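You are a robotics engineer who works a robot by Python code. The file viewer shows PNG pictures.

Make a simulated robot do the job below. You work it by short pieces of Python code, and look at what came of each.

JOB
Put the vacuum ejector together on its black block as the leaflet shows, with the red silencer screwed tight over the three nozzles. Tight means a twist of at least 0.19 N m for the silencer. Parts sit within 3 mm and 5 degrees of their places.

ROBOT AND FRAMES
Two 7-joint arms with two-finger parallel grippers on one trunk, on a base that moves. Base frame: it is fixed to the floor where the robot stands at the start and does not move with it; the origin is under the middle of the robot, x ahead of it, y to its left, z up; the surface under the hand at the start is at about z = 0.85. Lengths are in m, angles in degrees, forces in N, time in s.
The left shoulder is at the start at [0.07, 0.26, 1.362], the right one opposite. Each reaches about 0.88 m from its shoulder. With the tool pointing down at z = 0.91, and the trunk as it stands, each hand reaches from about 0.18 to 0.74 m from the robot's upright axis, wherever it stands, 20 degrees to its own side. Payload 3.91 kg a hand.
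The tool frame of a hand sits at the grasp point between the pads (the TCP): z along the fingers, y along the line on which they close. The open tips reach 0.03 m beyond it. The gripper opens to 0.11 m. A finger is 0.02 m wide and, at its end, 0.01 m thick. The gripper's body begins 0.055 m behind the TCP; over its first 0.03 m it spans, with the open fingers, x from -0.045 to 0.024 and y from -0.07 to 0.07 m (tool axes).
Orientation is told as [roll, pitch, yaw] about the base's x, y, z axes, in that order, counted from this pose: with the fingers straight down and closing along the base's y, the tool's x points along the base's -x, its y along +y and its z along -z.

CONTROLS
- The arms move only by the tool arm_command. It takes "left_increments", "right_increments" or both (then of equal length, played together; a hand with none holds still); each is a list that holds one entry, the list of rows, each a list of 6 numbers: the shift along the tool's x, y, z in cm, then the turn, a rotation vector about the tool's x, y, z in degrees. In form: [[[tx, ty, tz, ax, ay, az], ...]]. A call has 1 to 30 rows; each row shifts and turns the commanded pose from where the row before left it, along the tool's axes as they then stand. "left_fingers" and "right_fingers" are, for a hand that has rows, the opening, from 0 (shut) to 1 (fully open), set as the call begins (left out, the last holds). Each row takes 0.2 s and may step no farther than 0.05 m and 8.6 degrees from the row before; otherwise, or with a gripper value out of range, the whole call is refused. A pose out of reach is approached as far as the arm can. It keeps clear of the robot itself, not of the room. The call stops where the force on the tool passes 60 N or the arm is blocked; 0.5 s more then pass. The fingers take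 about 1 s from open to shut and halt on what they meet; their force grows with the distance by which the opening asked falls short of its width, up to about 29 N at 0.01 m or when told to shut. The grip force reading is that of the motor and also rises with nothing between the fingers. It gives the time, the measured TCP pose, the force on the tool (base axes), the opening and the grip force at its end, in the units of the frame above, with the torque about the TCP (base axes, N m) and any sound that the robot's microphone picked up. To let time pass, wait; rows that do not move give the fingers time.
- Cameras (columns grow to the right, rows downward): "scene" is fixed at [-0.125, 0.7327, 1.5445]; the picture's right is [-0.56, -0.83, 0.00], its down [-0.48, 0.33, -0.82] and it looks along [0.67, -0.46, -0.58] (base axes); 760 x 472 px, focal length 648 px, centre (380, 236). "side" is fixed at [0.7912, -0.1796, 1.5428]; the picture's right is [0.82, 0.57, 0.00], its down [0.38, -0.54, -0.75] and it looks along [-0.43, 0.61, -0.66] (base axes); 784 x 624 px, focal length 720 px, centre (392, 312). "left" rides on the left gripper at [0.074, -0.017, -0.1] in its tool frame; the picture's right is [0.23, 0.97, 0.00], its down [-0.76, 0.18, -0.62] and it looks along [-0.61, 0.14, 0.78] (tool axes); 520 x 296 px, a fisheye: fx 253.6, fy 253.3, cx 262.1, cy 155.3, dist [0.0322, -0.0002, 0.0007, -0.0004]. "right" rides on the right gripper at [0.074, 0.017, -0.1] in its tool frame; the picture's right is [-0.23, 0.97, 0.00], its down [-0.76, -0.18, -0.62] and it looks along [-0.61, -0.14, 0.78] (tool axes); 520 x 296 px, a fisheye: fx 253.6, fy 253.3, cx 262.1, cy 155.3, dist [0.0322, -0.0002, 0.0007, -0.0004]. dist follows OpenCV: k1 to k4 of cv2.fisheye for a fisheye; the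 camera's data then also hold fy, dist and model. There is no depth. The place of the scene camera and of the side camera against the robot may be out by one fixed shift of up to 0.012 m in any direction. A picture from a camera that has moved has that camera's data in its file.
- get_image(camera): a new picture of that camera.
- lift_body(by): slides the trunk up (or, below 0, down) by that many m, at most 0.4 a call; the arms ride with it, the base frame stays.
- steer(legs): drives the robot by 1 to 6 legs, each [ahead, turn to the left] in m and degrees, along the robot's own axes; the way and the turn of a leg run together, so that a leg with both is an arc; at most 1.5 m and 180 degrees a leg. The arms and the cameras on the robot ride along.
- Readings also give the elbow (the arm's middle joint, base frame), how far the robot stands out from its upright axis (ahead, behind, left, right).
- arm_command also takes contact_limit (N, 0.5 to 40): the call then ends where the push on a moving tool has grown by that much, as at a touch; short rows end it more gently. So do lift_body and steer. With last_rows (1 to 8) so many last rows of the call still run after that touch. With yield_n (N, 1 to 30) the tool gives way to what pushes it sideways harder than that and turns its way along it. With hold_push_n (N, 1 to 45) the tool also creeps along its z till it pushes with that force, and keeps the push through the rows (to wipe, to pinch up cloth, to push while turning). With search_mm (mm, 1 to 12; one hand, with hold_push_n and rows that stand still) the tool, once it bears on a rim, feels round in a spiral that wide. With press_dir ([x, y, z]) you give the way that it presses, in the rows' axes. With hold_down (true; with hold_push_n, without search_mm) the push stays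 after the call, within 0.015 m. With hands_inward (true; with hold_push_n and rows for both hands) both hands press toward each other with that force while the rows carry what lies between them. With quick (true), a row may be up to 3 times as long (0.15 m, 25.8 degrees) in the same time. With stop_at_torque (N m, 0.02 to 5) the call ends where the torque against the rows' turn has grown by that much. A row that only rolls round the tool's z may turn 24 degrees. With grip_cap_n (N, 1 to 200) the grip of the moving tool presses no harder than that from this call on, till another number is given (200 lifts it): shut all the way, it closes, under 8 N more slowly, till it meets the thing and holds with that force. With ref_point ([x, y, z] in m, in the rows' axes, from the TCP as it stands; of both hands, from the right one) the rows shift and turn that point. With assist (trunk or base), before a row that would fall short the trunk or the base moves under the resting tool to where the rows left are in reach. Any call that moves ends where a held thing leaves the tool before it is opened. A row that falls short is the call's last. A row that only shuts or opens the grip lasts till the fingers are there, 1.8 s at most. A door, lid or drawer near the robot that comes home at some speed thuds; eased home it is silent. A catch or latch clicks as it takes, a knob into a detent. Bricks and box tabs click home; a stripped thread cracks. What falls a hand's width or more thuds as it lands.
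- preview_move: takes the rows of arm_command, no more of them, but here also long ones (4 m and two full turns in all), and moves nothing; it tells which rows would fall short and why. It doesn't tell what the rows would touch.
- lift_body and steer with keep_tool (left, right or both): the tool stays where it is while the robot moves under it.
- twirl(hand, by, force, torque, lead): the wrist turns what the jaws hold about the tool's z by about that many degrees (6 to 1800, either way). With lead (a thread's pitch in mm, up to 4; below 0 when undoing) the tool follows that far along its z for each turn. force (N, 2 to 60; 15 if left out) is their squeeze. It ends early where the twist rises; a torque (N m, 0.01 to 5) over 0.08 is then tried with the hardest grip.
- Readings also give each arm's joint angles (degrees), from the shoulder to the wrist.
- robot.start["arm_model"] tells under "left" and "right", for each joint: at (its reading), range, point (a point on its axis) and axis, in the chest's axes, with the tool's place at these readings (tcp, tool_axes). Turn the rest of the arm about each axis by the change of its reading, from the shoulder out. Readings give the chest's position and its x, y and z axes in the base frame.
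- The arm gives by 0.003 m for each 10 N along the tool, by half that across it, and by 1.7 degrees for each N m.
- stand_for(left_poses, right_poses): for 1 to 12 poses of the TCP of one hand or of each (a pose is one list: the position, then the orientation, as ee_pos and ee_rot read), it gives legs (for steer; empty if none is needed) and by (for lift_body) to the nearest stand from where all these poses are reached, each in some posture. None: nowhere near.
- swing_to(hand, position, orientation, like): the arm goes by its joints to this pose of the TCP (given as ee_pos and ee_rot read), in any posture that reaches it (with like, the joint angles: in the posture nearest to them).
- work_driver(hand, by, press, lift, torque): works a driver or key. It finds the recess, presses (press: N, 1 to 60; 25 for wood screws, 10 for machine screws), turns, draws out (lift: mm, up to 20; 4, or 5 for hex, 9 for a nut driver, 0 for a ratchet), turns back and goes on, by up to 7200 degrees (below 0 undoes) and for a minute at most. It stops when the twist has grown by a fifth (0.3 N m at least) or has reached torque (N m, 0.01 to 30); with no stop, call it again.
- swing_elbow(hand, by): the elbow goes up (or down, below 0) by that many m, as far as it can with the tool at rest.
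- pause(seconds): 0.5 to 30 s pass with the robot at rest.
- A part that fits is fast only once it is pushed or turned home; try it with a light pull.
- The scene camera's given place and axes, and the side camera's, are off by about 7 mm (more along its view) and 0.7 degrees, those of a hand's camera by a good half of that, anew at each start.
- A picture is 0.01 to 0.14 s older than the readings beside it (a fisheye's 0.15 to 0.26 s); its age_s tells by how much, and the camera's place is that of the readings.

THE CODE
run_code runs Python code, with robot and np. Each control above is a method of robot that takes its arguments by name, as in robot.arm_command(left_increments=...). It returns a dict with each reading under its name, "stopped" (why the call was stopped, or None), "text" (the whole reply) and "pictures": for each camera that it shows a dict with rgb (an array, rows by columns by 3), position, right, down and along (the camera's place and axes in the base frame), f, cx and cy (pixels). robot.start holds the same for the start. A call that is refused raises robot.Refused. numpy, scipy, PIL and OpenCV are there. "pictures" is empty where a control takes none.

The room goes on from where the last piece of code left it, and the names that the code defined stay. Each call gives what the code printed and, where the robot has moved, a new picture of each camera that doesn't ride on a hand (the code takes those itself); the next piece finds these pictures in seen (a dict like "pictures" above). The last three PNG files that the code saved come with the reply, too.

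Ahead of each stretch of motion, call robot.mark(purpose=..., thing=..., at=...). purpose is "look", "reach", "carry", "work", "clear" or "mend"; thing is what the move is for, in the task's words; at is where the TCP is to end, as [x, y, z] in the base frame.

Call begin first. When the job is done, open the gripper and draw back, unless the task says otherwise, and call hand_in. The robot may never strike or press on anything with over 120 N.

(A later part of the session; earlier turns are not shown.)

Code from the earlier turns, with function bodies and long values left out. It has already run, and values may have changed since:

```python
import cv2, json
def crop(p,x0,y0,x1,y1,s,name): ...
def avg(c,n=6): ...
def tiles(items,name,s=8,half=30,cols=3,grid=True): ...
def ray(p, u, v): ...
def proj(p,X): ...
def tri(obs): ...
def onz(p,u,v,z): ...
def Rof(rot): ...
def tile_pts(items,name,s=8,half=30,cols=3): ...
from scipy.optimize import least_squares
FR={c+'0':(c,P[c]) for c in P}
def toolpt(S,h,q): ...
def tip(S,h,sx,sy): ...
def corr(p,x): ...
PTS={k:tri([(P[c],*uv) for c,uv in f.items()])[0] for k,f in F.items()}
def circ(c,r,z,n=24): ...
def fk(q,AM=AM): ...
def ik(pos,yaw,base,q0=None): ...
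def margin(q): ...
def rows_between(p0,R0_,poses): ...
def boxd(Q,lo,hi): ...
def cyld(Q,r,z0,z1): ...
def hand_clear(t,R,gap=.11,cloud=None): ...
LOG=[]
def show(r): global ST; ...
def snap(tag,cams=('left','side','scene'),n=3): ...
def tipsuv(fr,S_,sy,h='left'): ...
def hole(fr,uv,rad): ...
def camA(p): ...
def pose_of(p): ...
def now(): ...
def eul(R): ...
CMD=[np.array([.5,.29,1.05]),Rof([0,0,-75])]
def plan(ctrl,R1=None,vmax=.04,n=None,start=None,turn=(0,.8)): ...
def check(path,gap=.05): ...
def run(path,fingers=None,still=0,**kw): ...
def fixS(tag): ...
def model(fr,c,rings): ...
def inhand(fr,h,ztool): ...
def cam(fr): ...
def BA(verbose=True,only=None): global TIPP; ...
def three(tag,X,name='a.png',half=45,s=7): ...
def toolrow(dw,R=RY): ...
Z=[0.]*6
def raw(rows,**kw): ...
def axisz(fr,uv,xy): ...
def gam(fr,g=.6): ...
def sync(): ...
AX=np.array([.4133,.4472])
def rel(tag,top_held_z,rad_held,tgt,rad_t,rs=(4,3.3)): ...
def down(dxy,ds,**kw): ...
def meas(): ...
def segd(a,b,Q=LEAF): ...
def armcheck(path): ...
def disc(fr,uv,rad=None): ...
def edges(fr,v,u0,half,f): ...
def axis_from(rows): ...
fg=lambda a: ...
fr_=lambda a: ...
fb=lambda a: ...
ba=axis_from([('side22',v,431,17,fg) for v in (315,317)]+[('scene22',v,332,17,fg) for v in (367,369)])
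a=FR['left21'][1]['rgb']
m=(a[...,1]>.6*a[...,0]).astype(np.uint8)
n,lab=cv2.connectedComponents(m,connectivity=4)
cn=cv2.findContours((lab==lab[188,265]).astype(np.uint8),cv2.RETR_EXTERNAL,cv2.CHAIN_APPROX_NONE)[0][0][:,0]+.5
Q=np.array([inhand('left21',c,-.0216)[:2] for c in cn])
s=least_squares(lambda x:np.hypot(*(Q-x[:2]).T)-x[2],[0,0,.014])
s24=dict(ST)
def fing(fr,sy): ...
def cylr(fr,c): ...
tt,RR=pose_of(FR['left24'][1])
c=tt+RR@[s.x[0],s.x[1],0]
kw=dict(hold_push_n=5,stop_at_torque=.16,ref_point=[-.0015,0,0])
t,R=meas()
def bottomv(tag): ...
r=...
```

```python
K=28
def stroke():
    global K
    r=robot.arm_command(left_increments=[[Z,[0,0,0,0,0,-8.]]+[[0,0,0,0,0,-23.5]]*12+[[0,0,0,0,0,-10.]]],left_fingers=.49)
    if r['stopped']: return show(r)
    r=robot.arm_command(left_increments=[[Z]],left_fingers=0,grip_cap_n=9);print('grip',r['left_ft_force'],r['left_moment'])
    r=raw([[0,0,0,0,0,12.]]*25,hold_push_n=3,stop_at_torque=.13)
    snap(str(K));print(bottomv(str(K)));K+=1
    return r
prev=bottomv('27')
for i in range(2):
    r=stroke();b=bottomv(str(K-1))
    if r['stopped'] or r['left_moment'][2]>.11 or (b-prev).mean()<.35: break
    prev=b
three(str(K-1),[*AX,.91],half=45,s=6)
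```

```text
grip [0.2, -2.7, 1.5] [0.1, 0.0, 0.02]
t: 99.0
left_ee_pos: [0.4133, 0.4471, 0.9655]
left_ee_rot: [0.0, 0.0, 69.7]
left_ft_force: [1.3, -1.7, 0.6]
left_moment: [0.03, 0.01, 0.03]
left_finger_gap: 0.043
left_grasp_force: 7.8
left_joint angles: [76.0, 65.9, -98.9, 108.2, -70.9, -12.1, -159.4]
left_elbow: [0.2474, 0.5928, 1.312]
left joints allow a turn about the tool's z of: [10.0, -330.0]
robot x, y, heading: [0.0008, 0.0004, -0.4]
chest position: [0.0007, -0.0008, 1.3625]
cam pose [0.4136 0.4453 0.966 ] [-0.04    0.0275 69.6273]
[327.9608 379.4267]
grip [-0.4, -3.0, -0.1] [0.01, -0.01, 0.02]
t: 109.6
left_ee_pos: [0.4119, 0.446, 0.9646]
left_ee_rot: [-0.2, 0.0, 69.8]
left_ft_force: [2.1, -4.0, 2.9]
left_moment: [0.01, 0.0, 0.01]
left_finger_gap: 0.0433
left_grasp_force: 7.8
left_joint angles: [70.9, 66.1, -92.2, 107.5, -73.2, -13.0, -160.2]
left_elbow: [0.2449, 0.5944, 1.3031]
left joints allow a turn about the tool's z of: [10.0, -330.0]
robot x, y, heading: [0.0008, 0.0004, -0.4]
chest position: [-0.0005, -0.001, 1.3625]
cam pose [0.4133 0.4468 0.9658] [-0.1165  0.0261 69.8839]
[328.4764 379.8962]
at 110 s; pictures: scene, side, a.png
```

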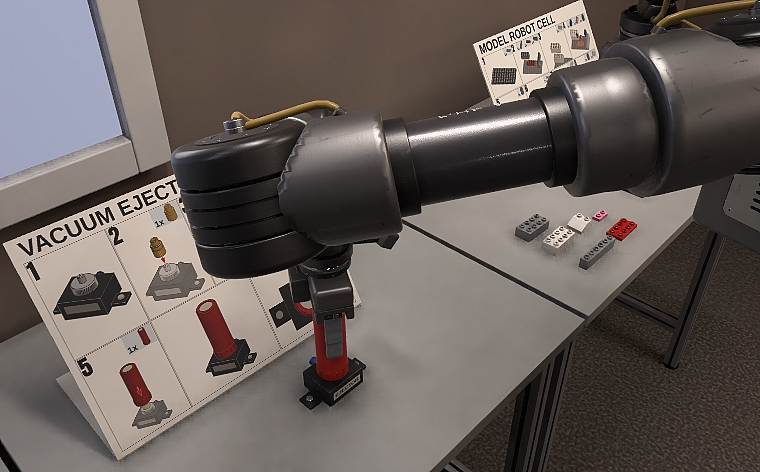

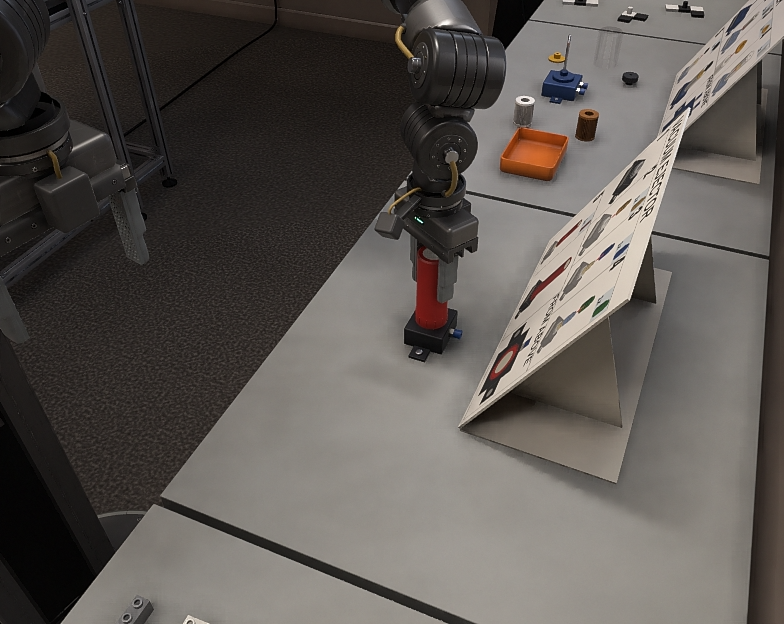

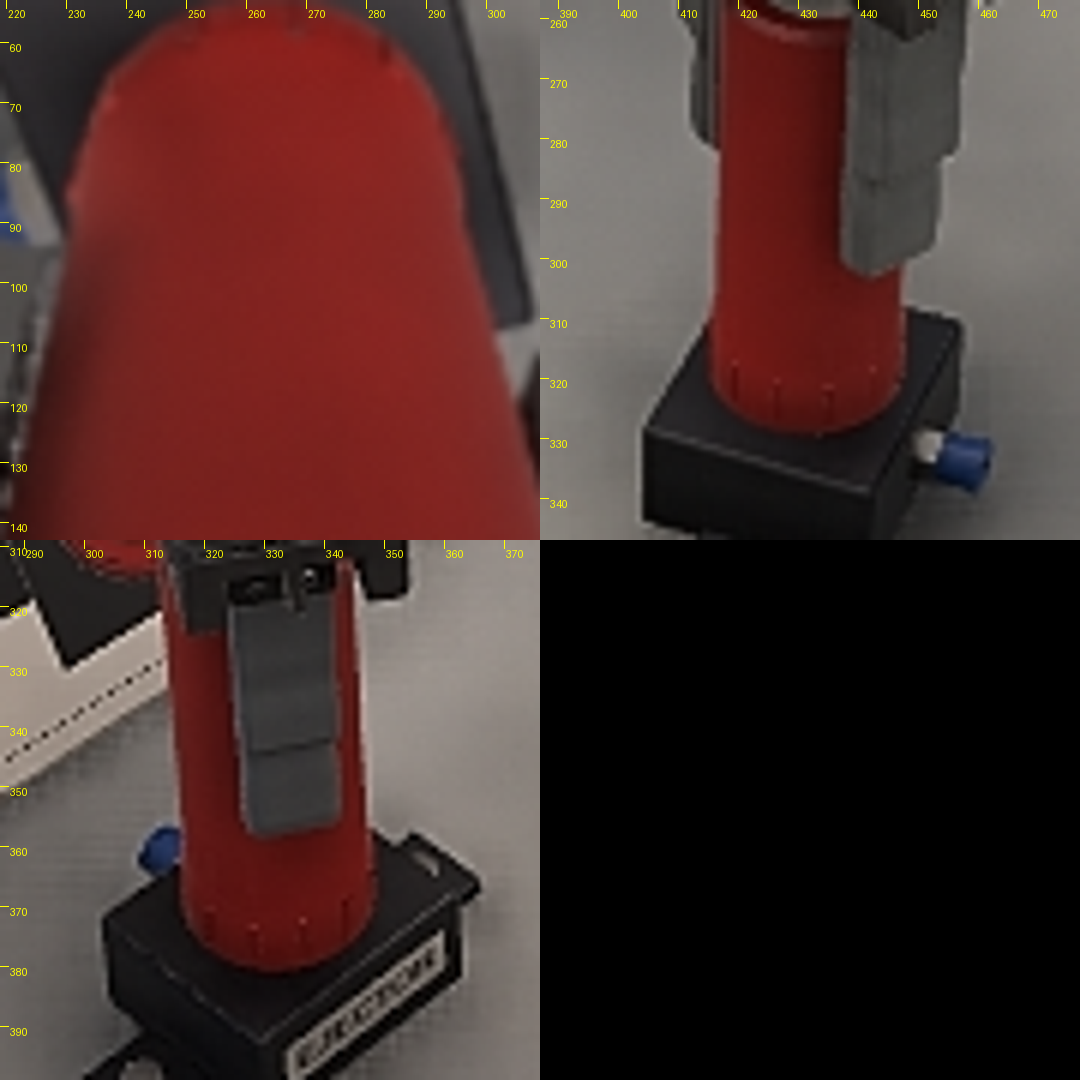

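```python
def stroke(shift=(0,0,0)):
    global K
    sh=toolrow(shift,Rof(ST['left_ee_rot']))[:3]
    r=robot.arm_command(left_increments=[[Z,sh+[0,0,-8.]]+[[0,0,0,0,0,-23.5]]*12+[[0,0,0,0,0,-11.]]],left_fingers=.49)
    if r['stopped']: return show(r)
    r=robot.arm_command(left_increments=[[Z]],left_fingers=0,grip_cap_n=9);print('grip',r['left_ft_force'],r['left_moment'])
    r=raw([[0,0,0,0,0,12.]]*25,hold_push_n=3,stop_at_torque=.13)
    snap(str(K));print(bottomv(str(K)));K+=1
    return r
prev=bottomv(str(K-1))
for i in range(2):
    r=stroke((.0003,-.0005,.0005) if i==0 else (0,0,.0005));b=bottomv(str(K-1))
    if r['stopped'] or r['left_moment'][2]>.11 or (b-prev).mean()<.3: break
    prev=b
three(str(K-1),[*AX,.91],half=45,s=6)
```

```text
grip [1.3, -1.2, 0.4] [0.06, 0.07, 0.01]
t: 120.5
left_ee_pos: [0.4132, 0.4474, 0.9624]
left_ee_rot: [0.1, -0.1, 147.9]
left_ft_force: [0.2, -1.5, 0.3]
left_moment: [0.02, 0.08, -0.03]
left_finger_gap: 0.0425
left_grasp_force: 7.9
left_joint angles: [71.6, 65.8, -93.1, 107.5, -73.0, -13.1, -82.0]
left_elbow: [0.2459, 0.5922, 1.3033]
right_ee_pos: [0.3123, 0.0468, 1.1874]
right_ee_rot: [0.0, 0.1, -0.2]
right_ft_force: [0.3, 0.2, 0.2]
right_moment: [-0.02, 0.0, 0.0]
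right_finger_gap: 0.1099
right_grasp_force: 0.0
right_joint angles: [117.3, -10.0, -95.4, 120.3, -67.2, 18.0, -137.3]
right_elbow: [0.3982, -0.1647, 1.5281]
left joints allow a turn about the tool's z of: [90.0, -250.0]
trunk travel left (down, up): [-0.871, 0.069]
robot x, y, heading: [0.0008, 0.0004, -0.4]
stands out: [0.508, 0.284, 0.664, 0.326]
chest position: [-0.0003, -0.0001, 1.3599]
chest axes: [[1.0, -0.0042, 0.0], [0.0042, 1.0, -0.0003], [0.0, 0.0003, 1.0]]
stopped in row 21 (left hand): the torque grew by the amount asked; the commanded pose is now the measured one
cam pose [0.4121 0.4466 0.9619] [  0.0718  -0.0455 147.7822]
[328.7798 379.8374]
at 121 s; pictures: scene, side, a.png
```

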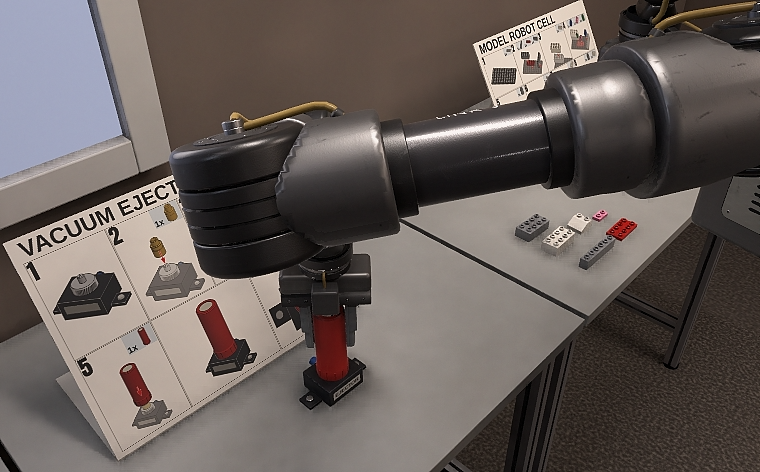

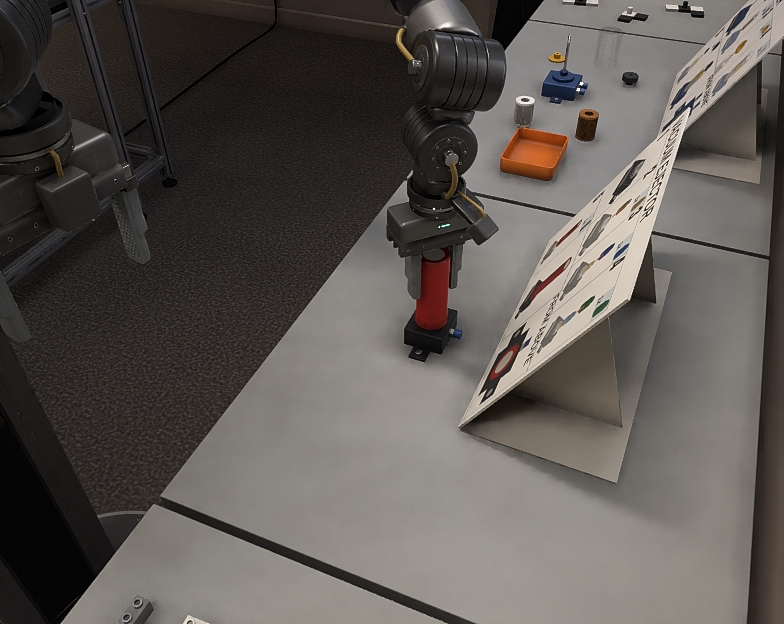

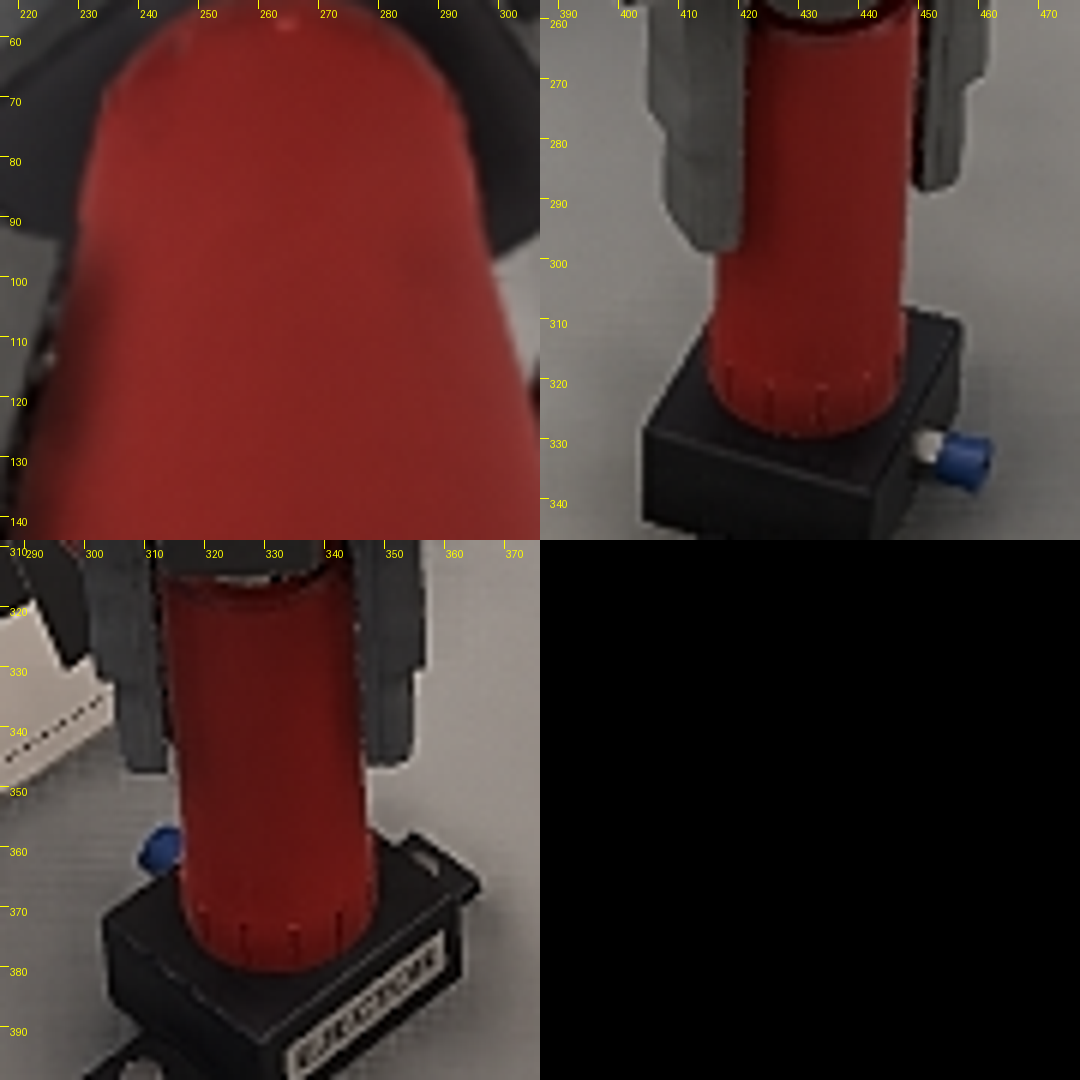

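```python
r=raw([Z]+[[0,0,0,0,0,.5]]*29,left_fingers=0,grip_cap_n=18,stop_at_torque=.29)
snap('31');print(bottomv('31'))
tiles([(gam(c+t_,.7),u,v) for t_ in ('30','31') for c,u,v in (('left',263,66),('side',431,320),('scene',332,372))],'a.png',s=8,half=28,cols=3)
```

```text
t: 126.8
left_ee_pos: [0.4128, 0.4478, 0.9624]
left_ee_rot: [0.0, -0.2, 134.0]
left_ft_force: [0.7, -1.3, 0.3]
left_moment: [0.0, 0.01, 0.24]
left_finger_gap: 0.042
left_grasp_force: 15.8
left_joint angles: [71.7, 65.9, -93.4, 107.5, -72.9, -13.0, -95.8]
left_elbow: [0.2449, 0.5925, 1.3002]
left joints allow a turn about the tool's z of: [70.0, -270.0]
robot x, y, heading: [0.0008, 0.0004, -0.4]
chest position: [-0.0004, -0.0005, 1.3599]
cam pose [0.4126 0.4469 0.9625] [ -0.0259  -0.0815 134.1443]
[328.8119 379.6972]
at 127 s; pictures: scene, side, a.png
```

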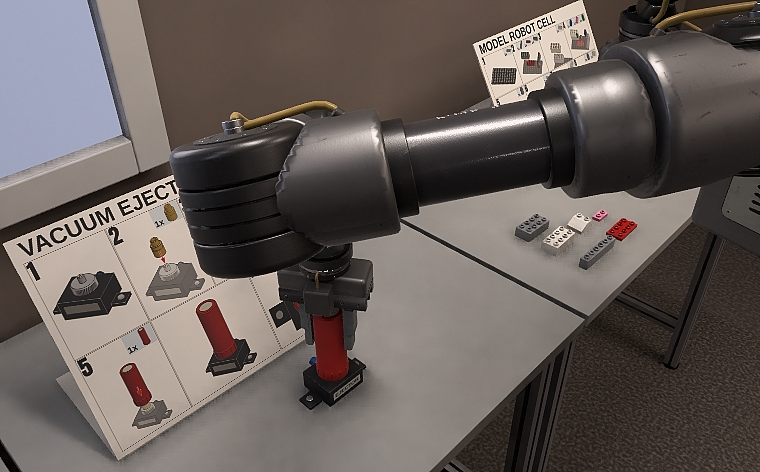

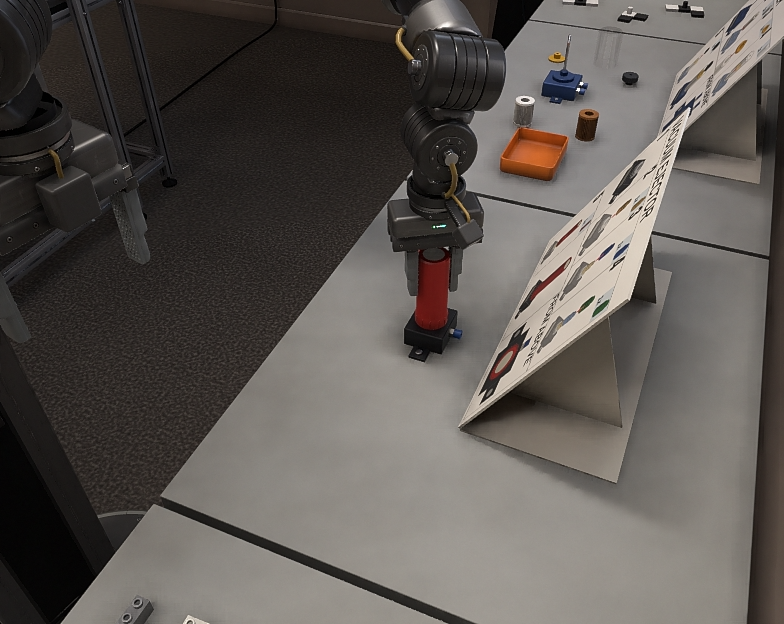

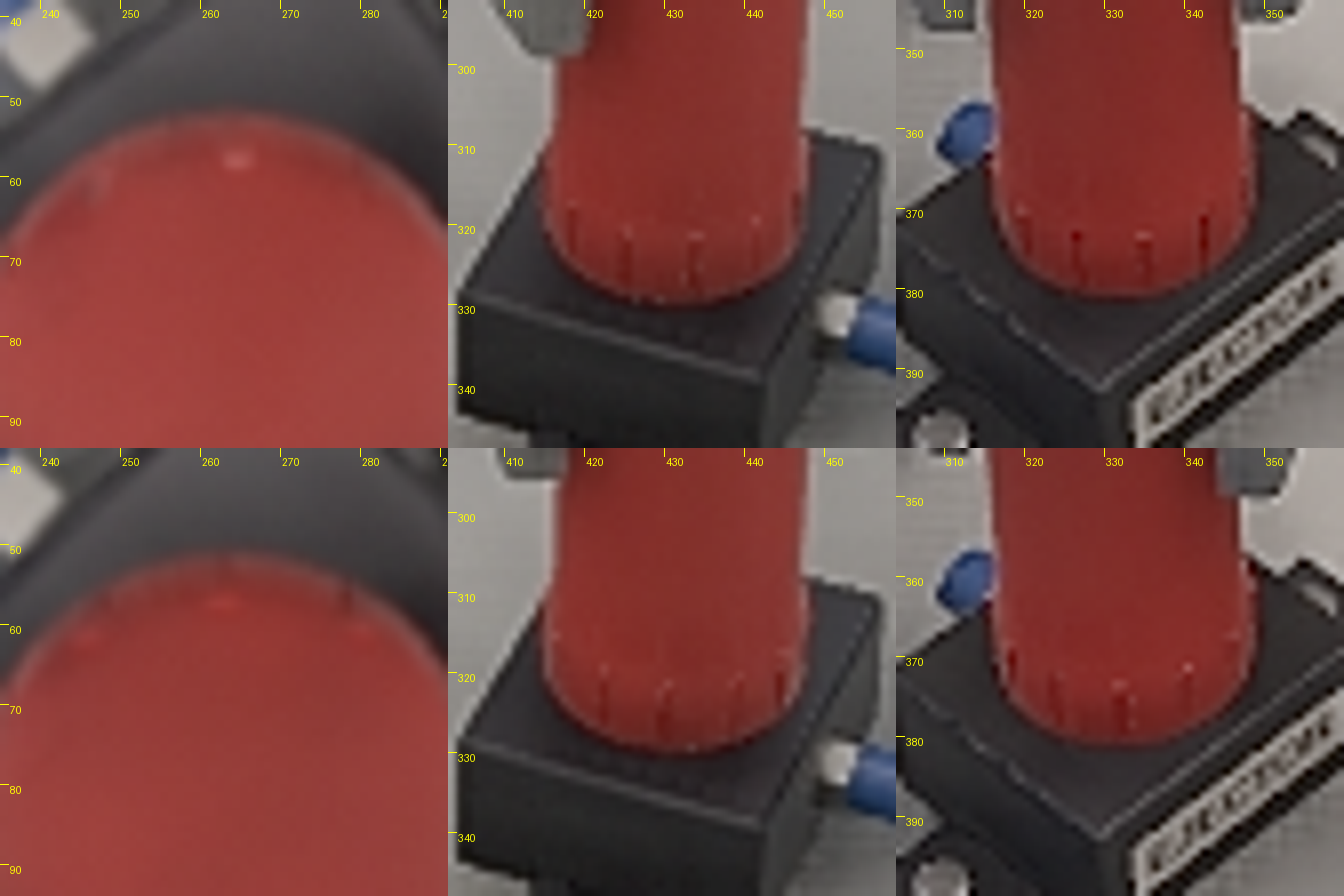

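```python
r=raw([[0,0,0,0,0,1.]]*7+[Z],stop_at_torque=.14)
snap('32');print(bottomv('32'))
tiles([(gam(c+t_,.7),u,v) for t_ in ('31','32') for c,u,v in (('left',263,66),('side',431,320),('scene',332,372))],'a.png',s=8,half=28,cols=3)
```

```text
t: 128.8
left_ee_pos: [0.4131, 0.4477, 0.962]
left_ee_rot: [0.0, -0.2, 126.9]
left_ft_force: [1.0, -3.0, -0.2]
left_moment: [0.03, -0.01, 0.28]
left_finger_gap: 0.042
left_grasp_force: 15.9
left_joint angles: [71.8, 66.0, -93.6, 107.7, -72.8, -13.0, -103.0]
left_elbow: [0.2437, 0.5927, 1.3038]
left joints allow a turn about the tool's z of: [70.0, -270.0]
robot x, y, heading: [0.0008, 0.0004, -0.4]
chest position: [0.0001, -0.0005, 1.3599]
cam pose [0.4124 0.4469 0.9628] [  0.0157  -0.0877 126.8117]
[328.8453 379.8006]
at 129 s; pictures: scene, side, a.png
```

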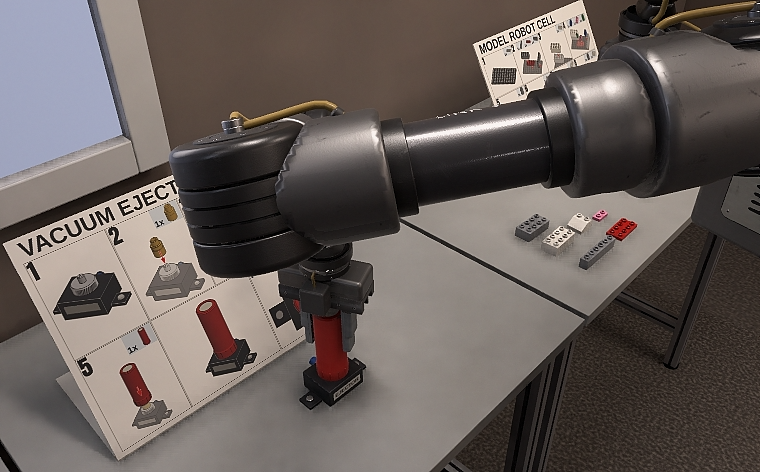

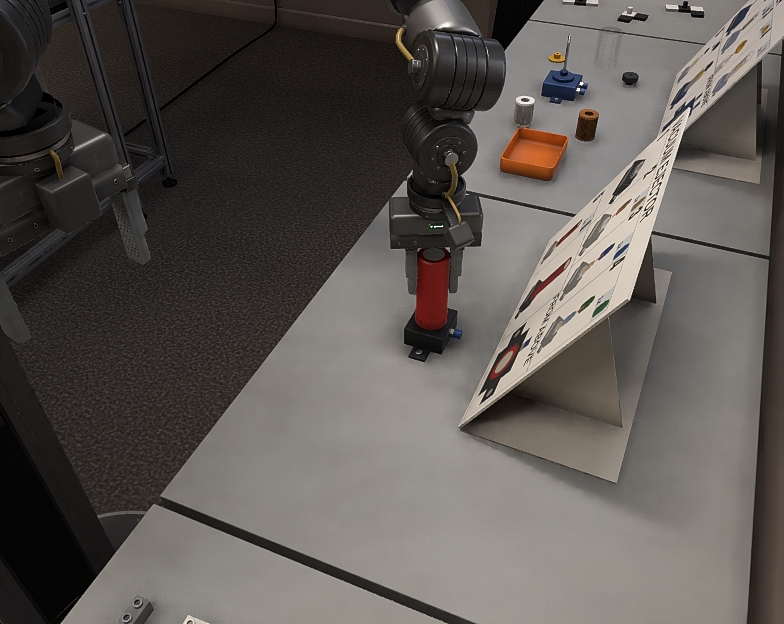

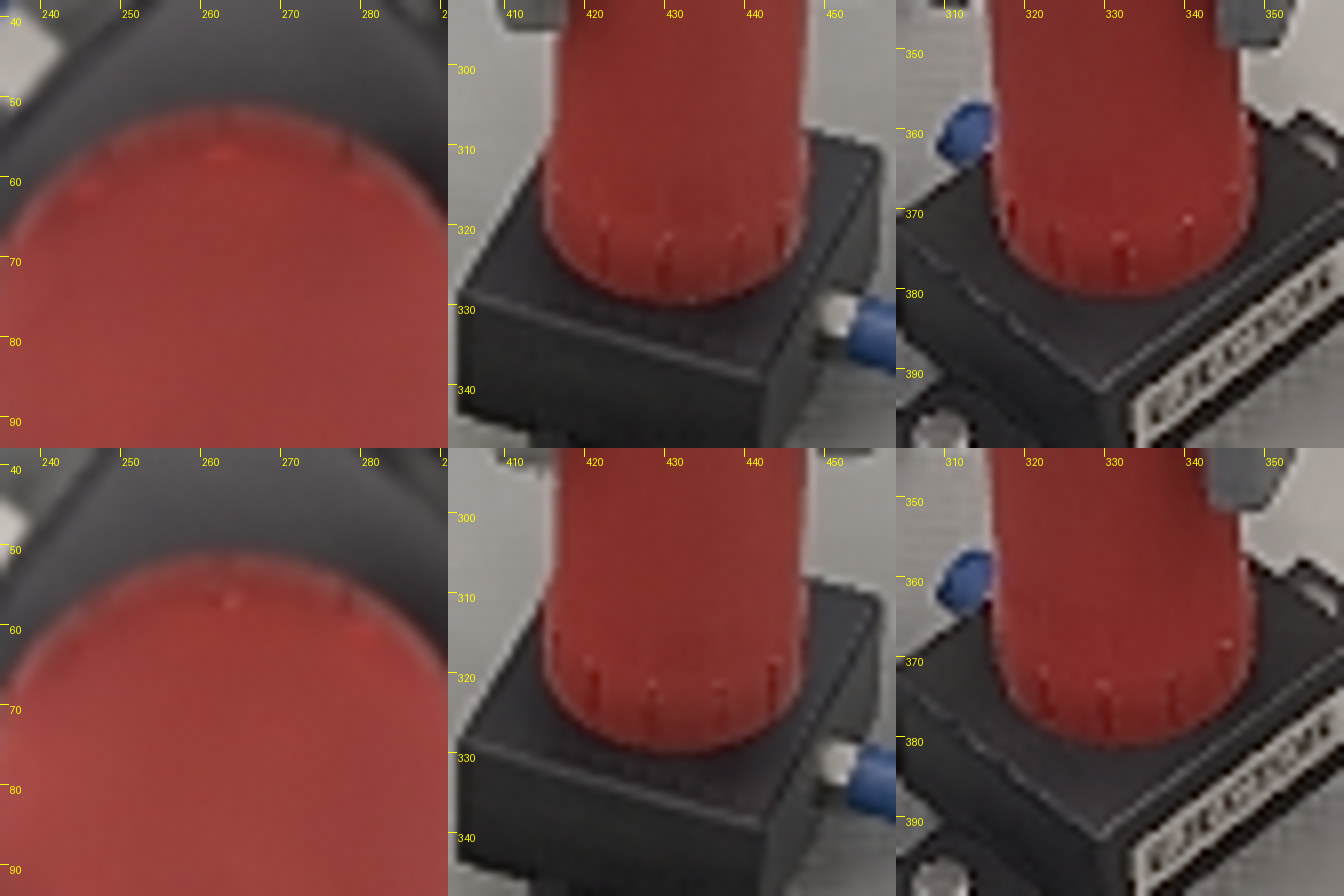

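```python
sync();p0=CMD[0].copy()
E=np.array([p0[0]-.03,p0[1]-.01,1.105])
path=plan([p0+[0,0,.11],E],vmax=.035)
pv=robot.preview_move(left_increments=[rows_between(*CMD,path)])['text'];check(path,.08)
if pv.startswith('every'):
    robot.mark(purpose="clear",thing="red silencer",at=[float(x) for x in E])
    run([(p0,CMD[1])]+path,fingers=.75,grip_cap_n=200)
    snap('33');print(bottomv('33'))
    three('33',[*AX,.94],half=60,s=5)
```

```text
7 rows; leaflet clearance 0.075 every row is in reach
t: 131.6
left_ee_pos: [0.3824, 0.4369, 1.1026]
left_ee_rot: [0.0, 0.0, 126.4]
left_ft_force: [-0.4, 0.1, -0.1]
left_moment: [0.0, 0.02, 0.03]
left_finger_gap: 0.0821
left_grasp_force: 0.0
left_joint angles: [111.7, 69.8, -116.7, 126.6, -80.7, 2.2, -88.0]
left_elbow: [0.2239, 0.6043, 1.4057]
left joints allow a turn about the tool's z of: [80.0, -260.0]
robot x, y, heading: [0.0008, 0.0004, -0.4]
chest position: [-0.0001, -0.0003, 1.3602]
cam pose [0.3817 0.4349 1.1034] [ -0.0857   0.0046 126.3738] cmd [0.3827 0.4373 1.105 ]
[328.7887 379.76  ]
at 132 s; pictures: scene, side, a.png
```

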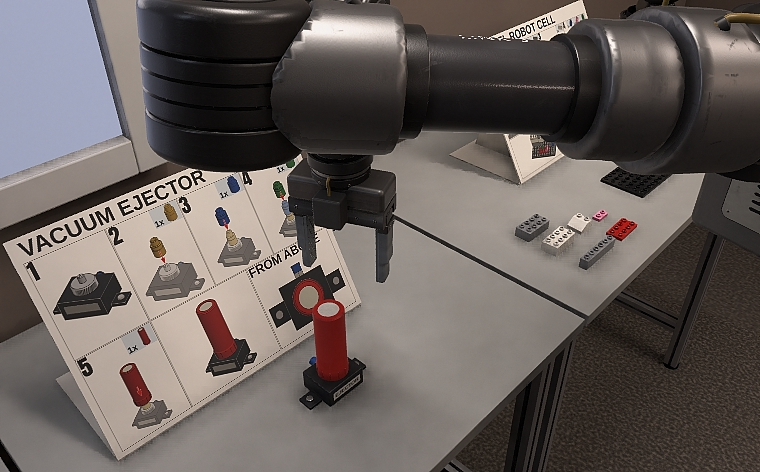

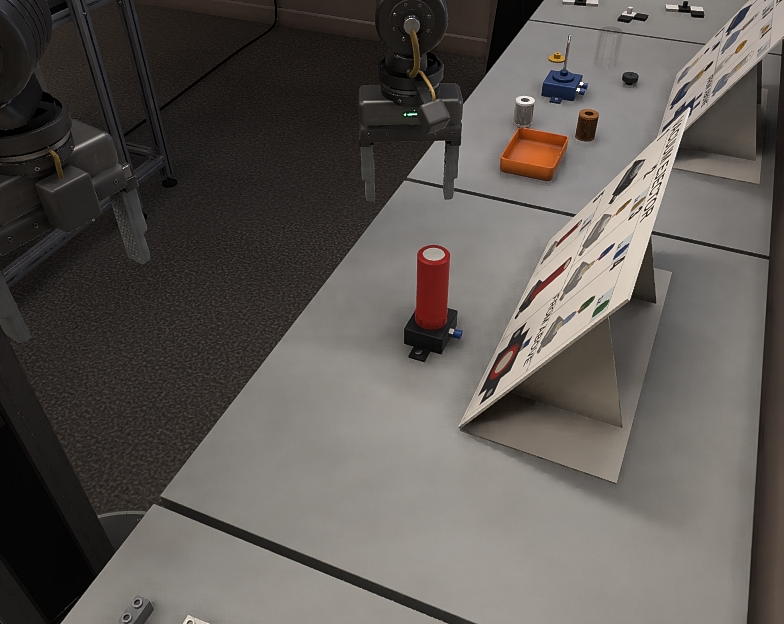

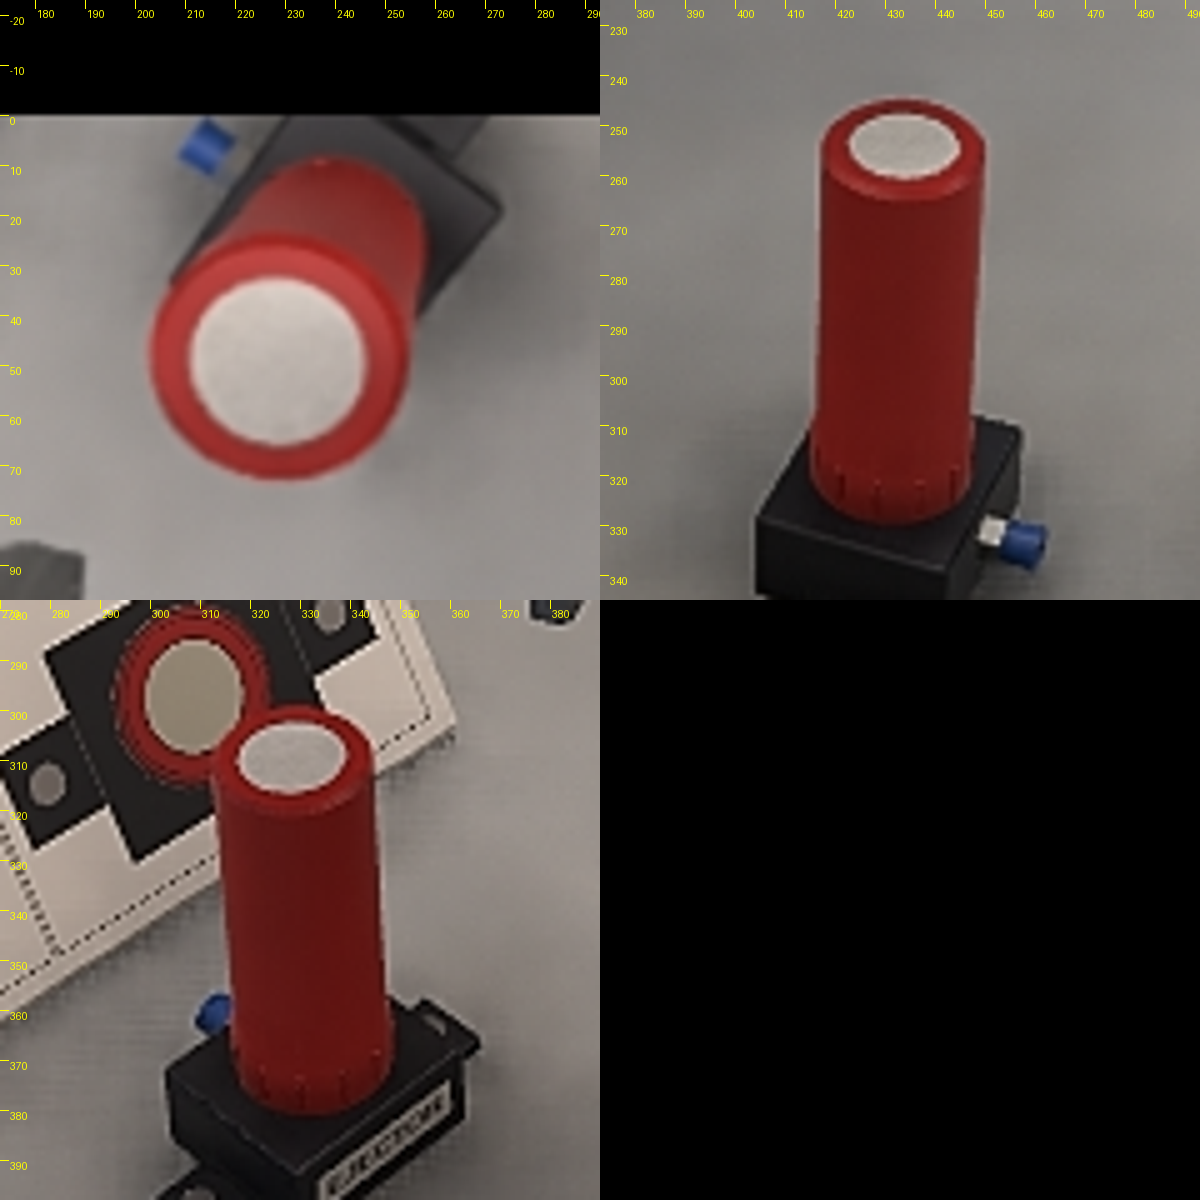

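```python
top,e=tri([(cam('side33'),*disc('side33',(434,254))[:2]),(cam('scene33'),*disc('scene33',(328,309))[:2])]);print('top',top,e,'boss',ba)
c1=tri([(cam('side0'),420.6,300.8),(cam('scene0'),329.7,392.7)]);c2=tri([(cam('side0'),442.3,338.7),(cam('scene0'),335.6,348.4)]);c3=tri([(cam('side0'),457.5,310.3),(cam('scene0'),302.8,372.2)])
print('block top corners',c1,c2,c3)
print('silencer foot',top[2]-(PTS['sil'][2]-.850))
print('sounds',[l for r in LOG for l in r['text'].split('\n') if 'sound' in l or 'heard' in l])
```

```text
top [0.4131 0.4465 0.9908] [np.float64(0.0), np.float64(0.0)] boss [0.4129 0.4469]
block top corners (array([0.38  , 0.4712, 0.8787]), [np.float64(0.1), np.float64(0.1)]) (array([0.4456, 0.4223, 0.8787]), [np.float64(0.2), np.float64(0.2)]) (array([0.4331, 0.4831, 0.8783]), [np.float64(0.2), np.float64(0.2)])
silencer foot 0.8812516399182444
sounds []
at 132 s; pictures: none, as the robot has not moved
```

```python
print('table',axisz('side0',(441.5,354.0),c2[0]),axisz('scene0',(330.5,406.8),c1[0]),axisz('scene0',(304,385),c3[0]))
def foot(fr,c,r,vb):
    zs=np.linspace(.83,.9,141);v=[proj(cam(fr),circ(c,r,z,180))[:,1].max() for z in zs];return round(float(np.interp(vb,v[::-1],zs[::-1])),4)
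for fr,u,v in (('side0',431,328),('scene0',332,379),('side33',431,330),('scene33',332,381),('side0',627,604)):
    print(fr,v-5,FR[fr][1]['rgb'][v-5:v+5,u-2:u+3,0 if v<600 else 1].mean(1).round(0))
print('boss foot',foot('side0',ba,.018,328),foot('scene0',ba,.018,379))
print('silencer foot',foot('side33',ba,.0225,329.7),foot('scene33',ba,.0225,380.9),'on table',foot('side0',PTS['sil'],.0225,604.7))
tile_pts([(gam(c+'33',.6),u,v,model(c+'33',ba,[(.0225,.8786)])) for c,u,v in (('side',431,322),('scene',332,374))],'a.png',s=14,half=24,cols=2)
```

```text
table [0.4458 0.4224 0.85  ] [0.3802 0.4716 0.8501] [0.4331 0.4832 0.852 ]
side0 323 [91. 78. 81. 83. 77. 40. 44. 46. 47. 48.]
scene0 374 [100.  95.  82.  89.  73.  25.  34.  36.  36.  36.]
side33 325 [80. 74. 71. 63. 51. 30. 25. 24. 24. 22.]
scene33 376 [80. 75. 73. 68. 59. 29. 23. 22. 23. 24.]
side0 599 [23. 22. 20. 21. 20. 26. 75. 75. 77. 78.]
boss foot 0.8789 0.88
silencer foot 0.88 0.8812 on table 0.8504
at 132 s; pictures: a.png
```

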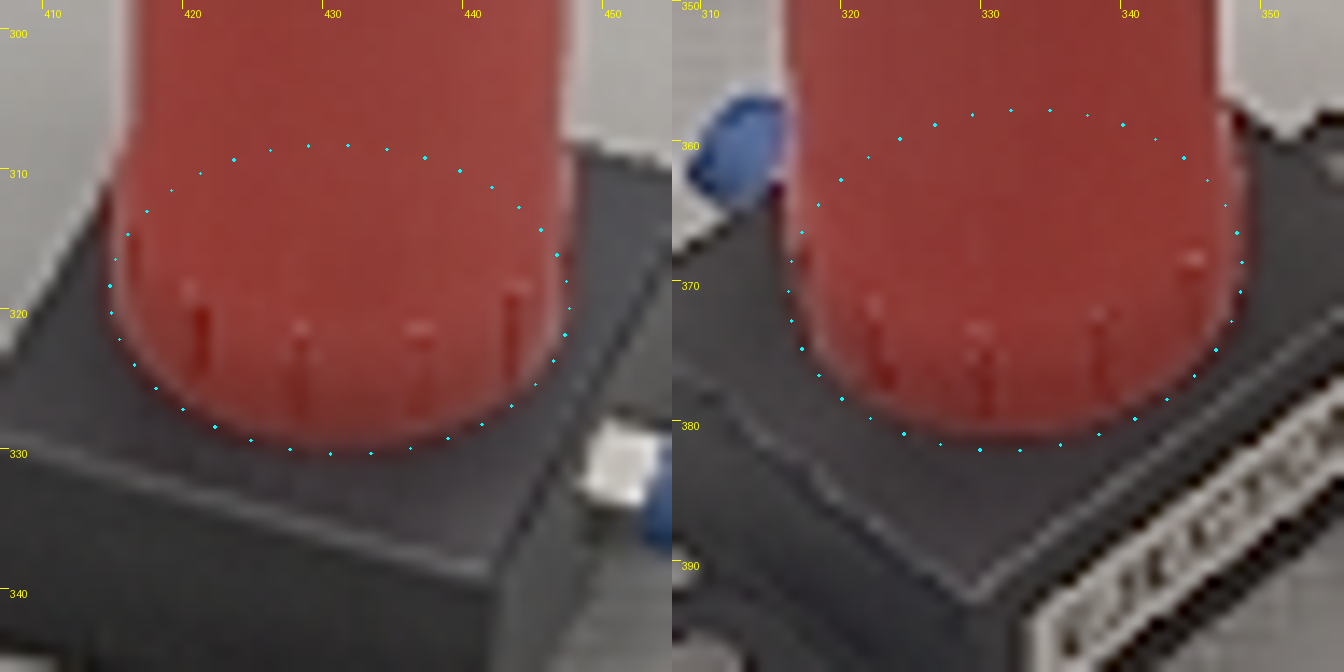

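Request:
hand_in()

```text
Handed in.
```

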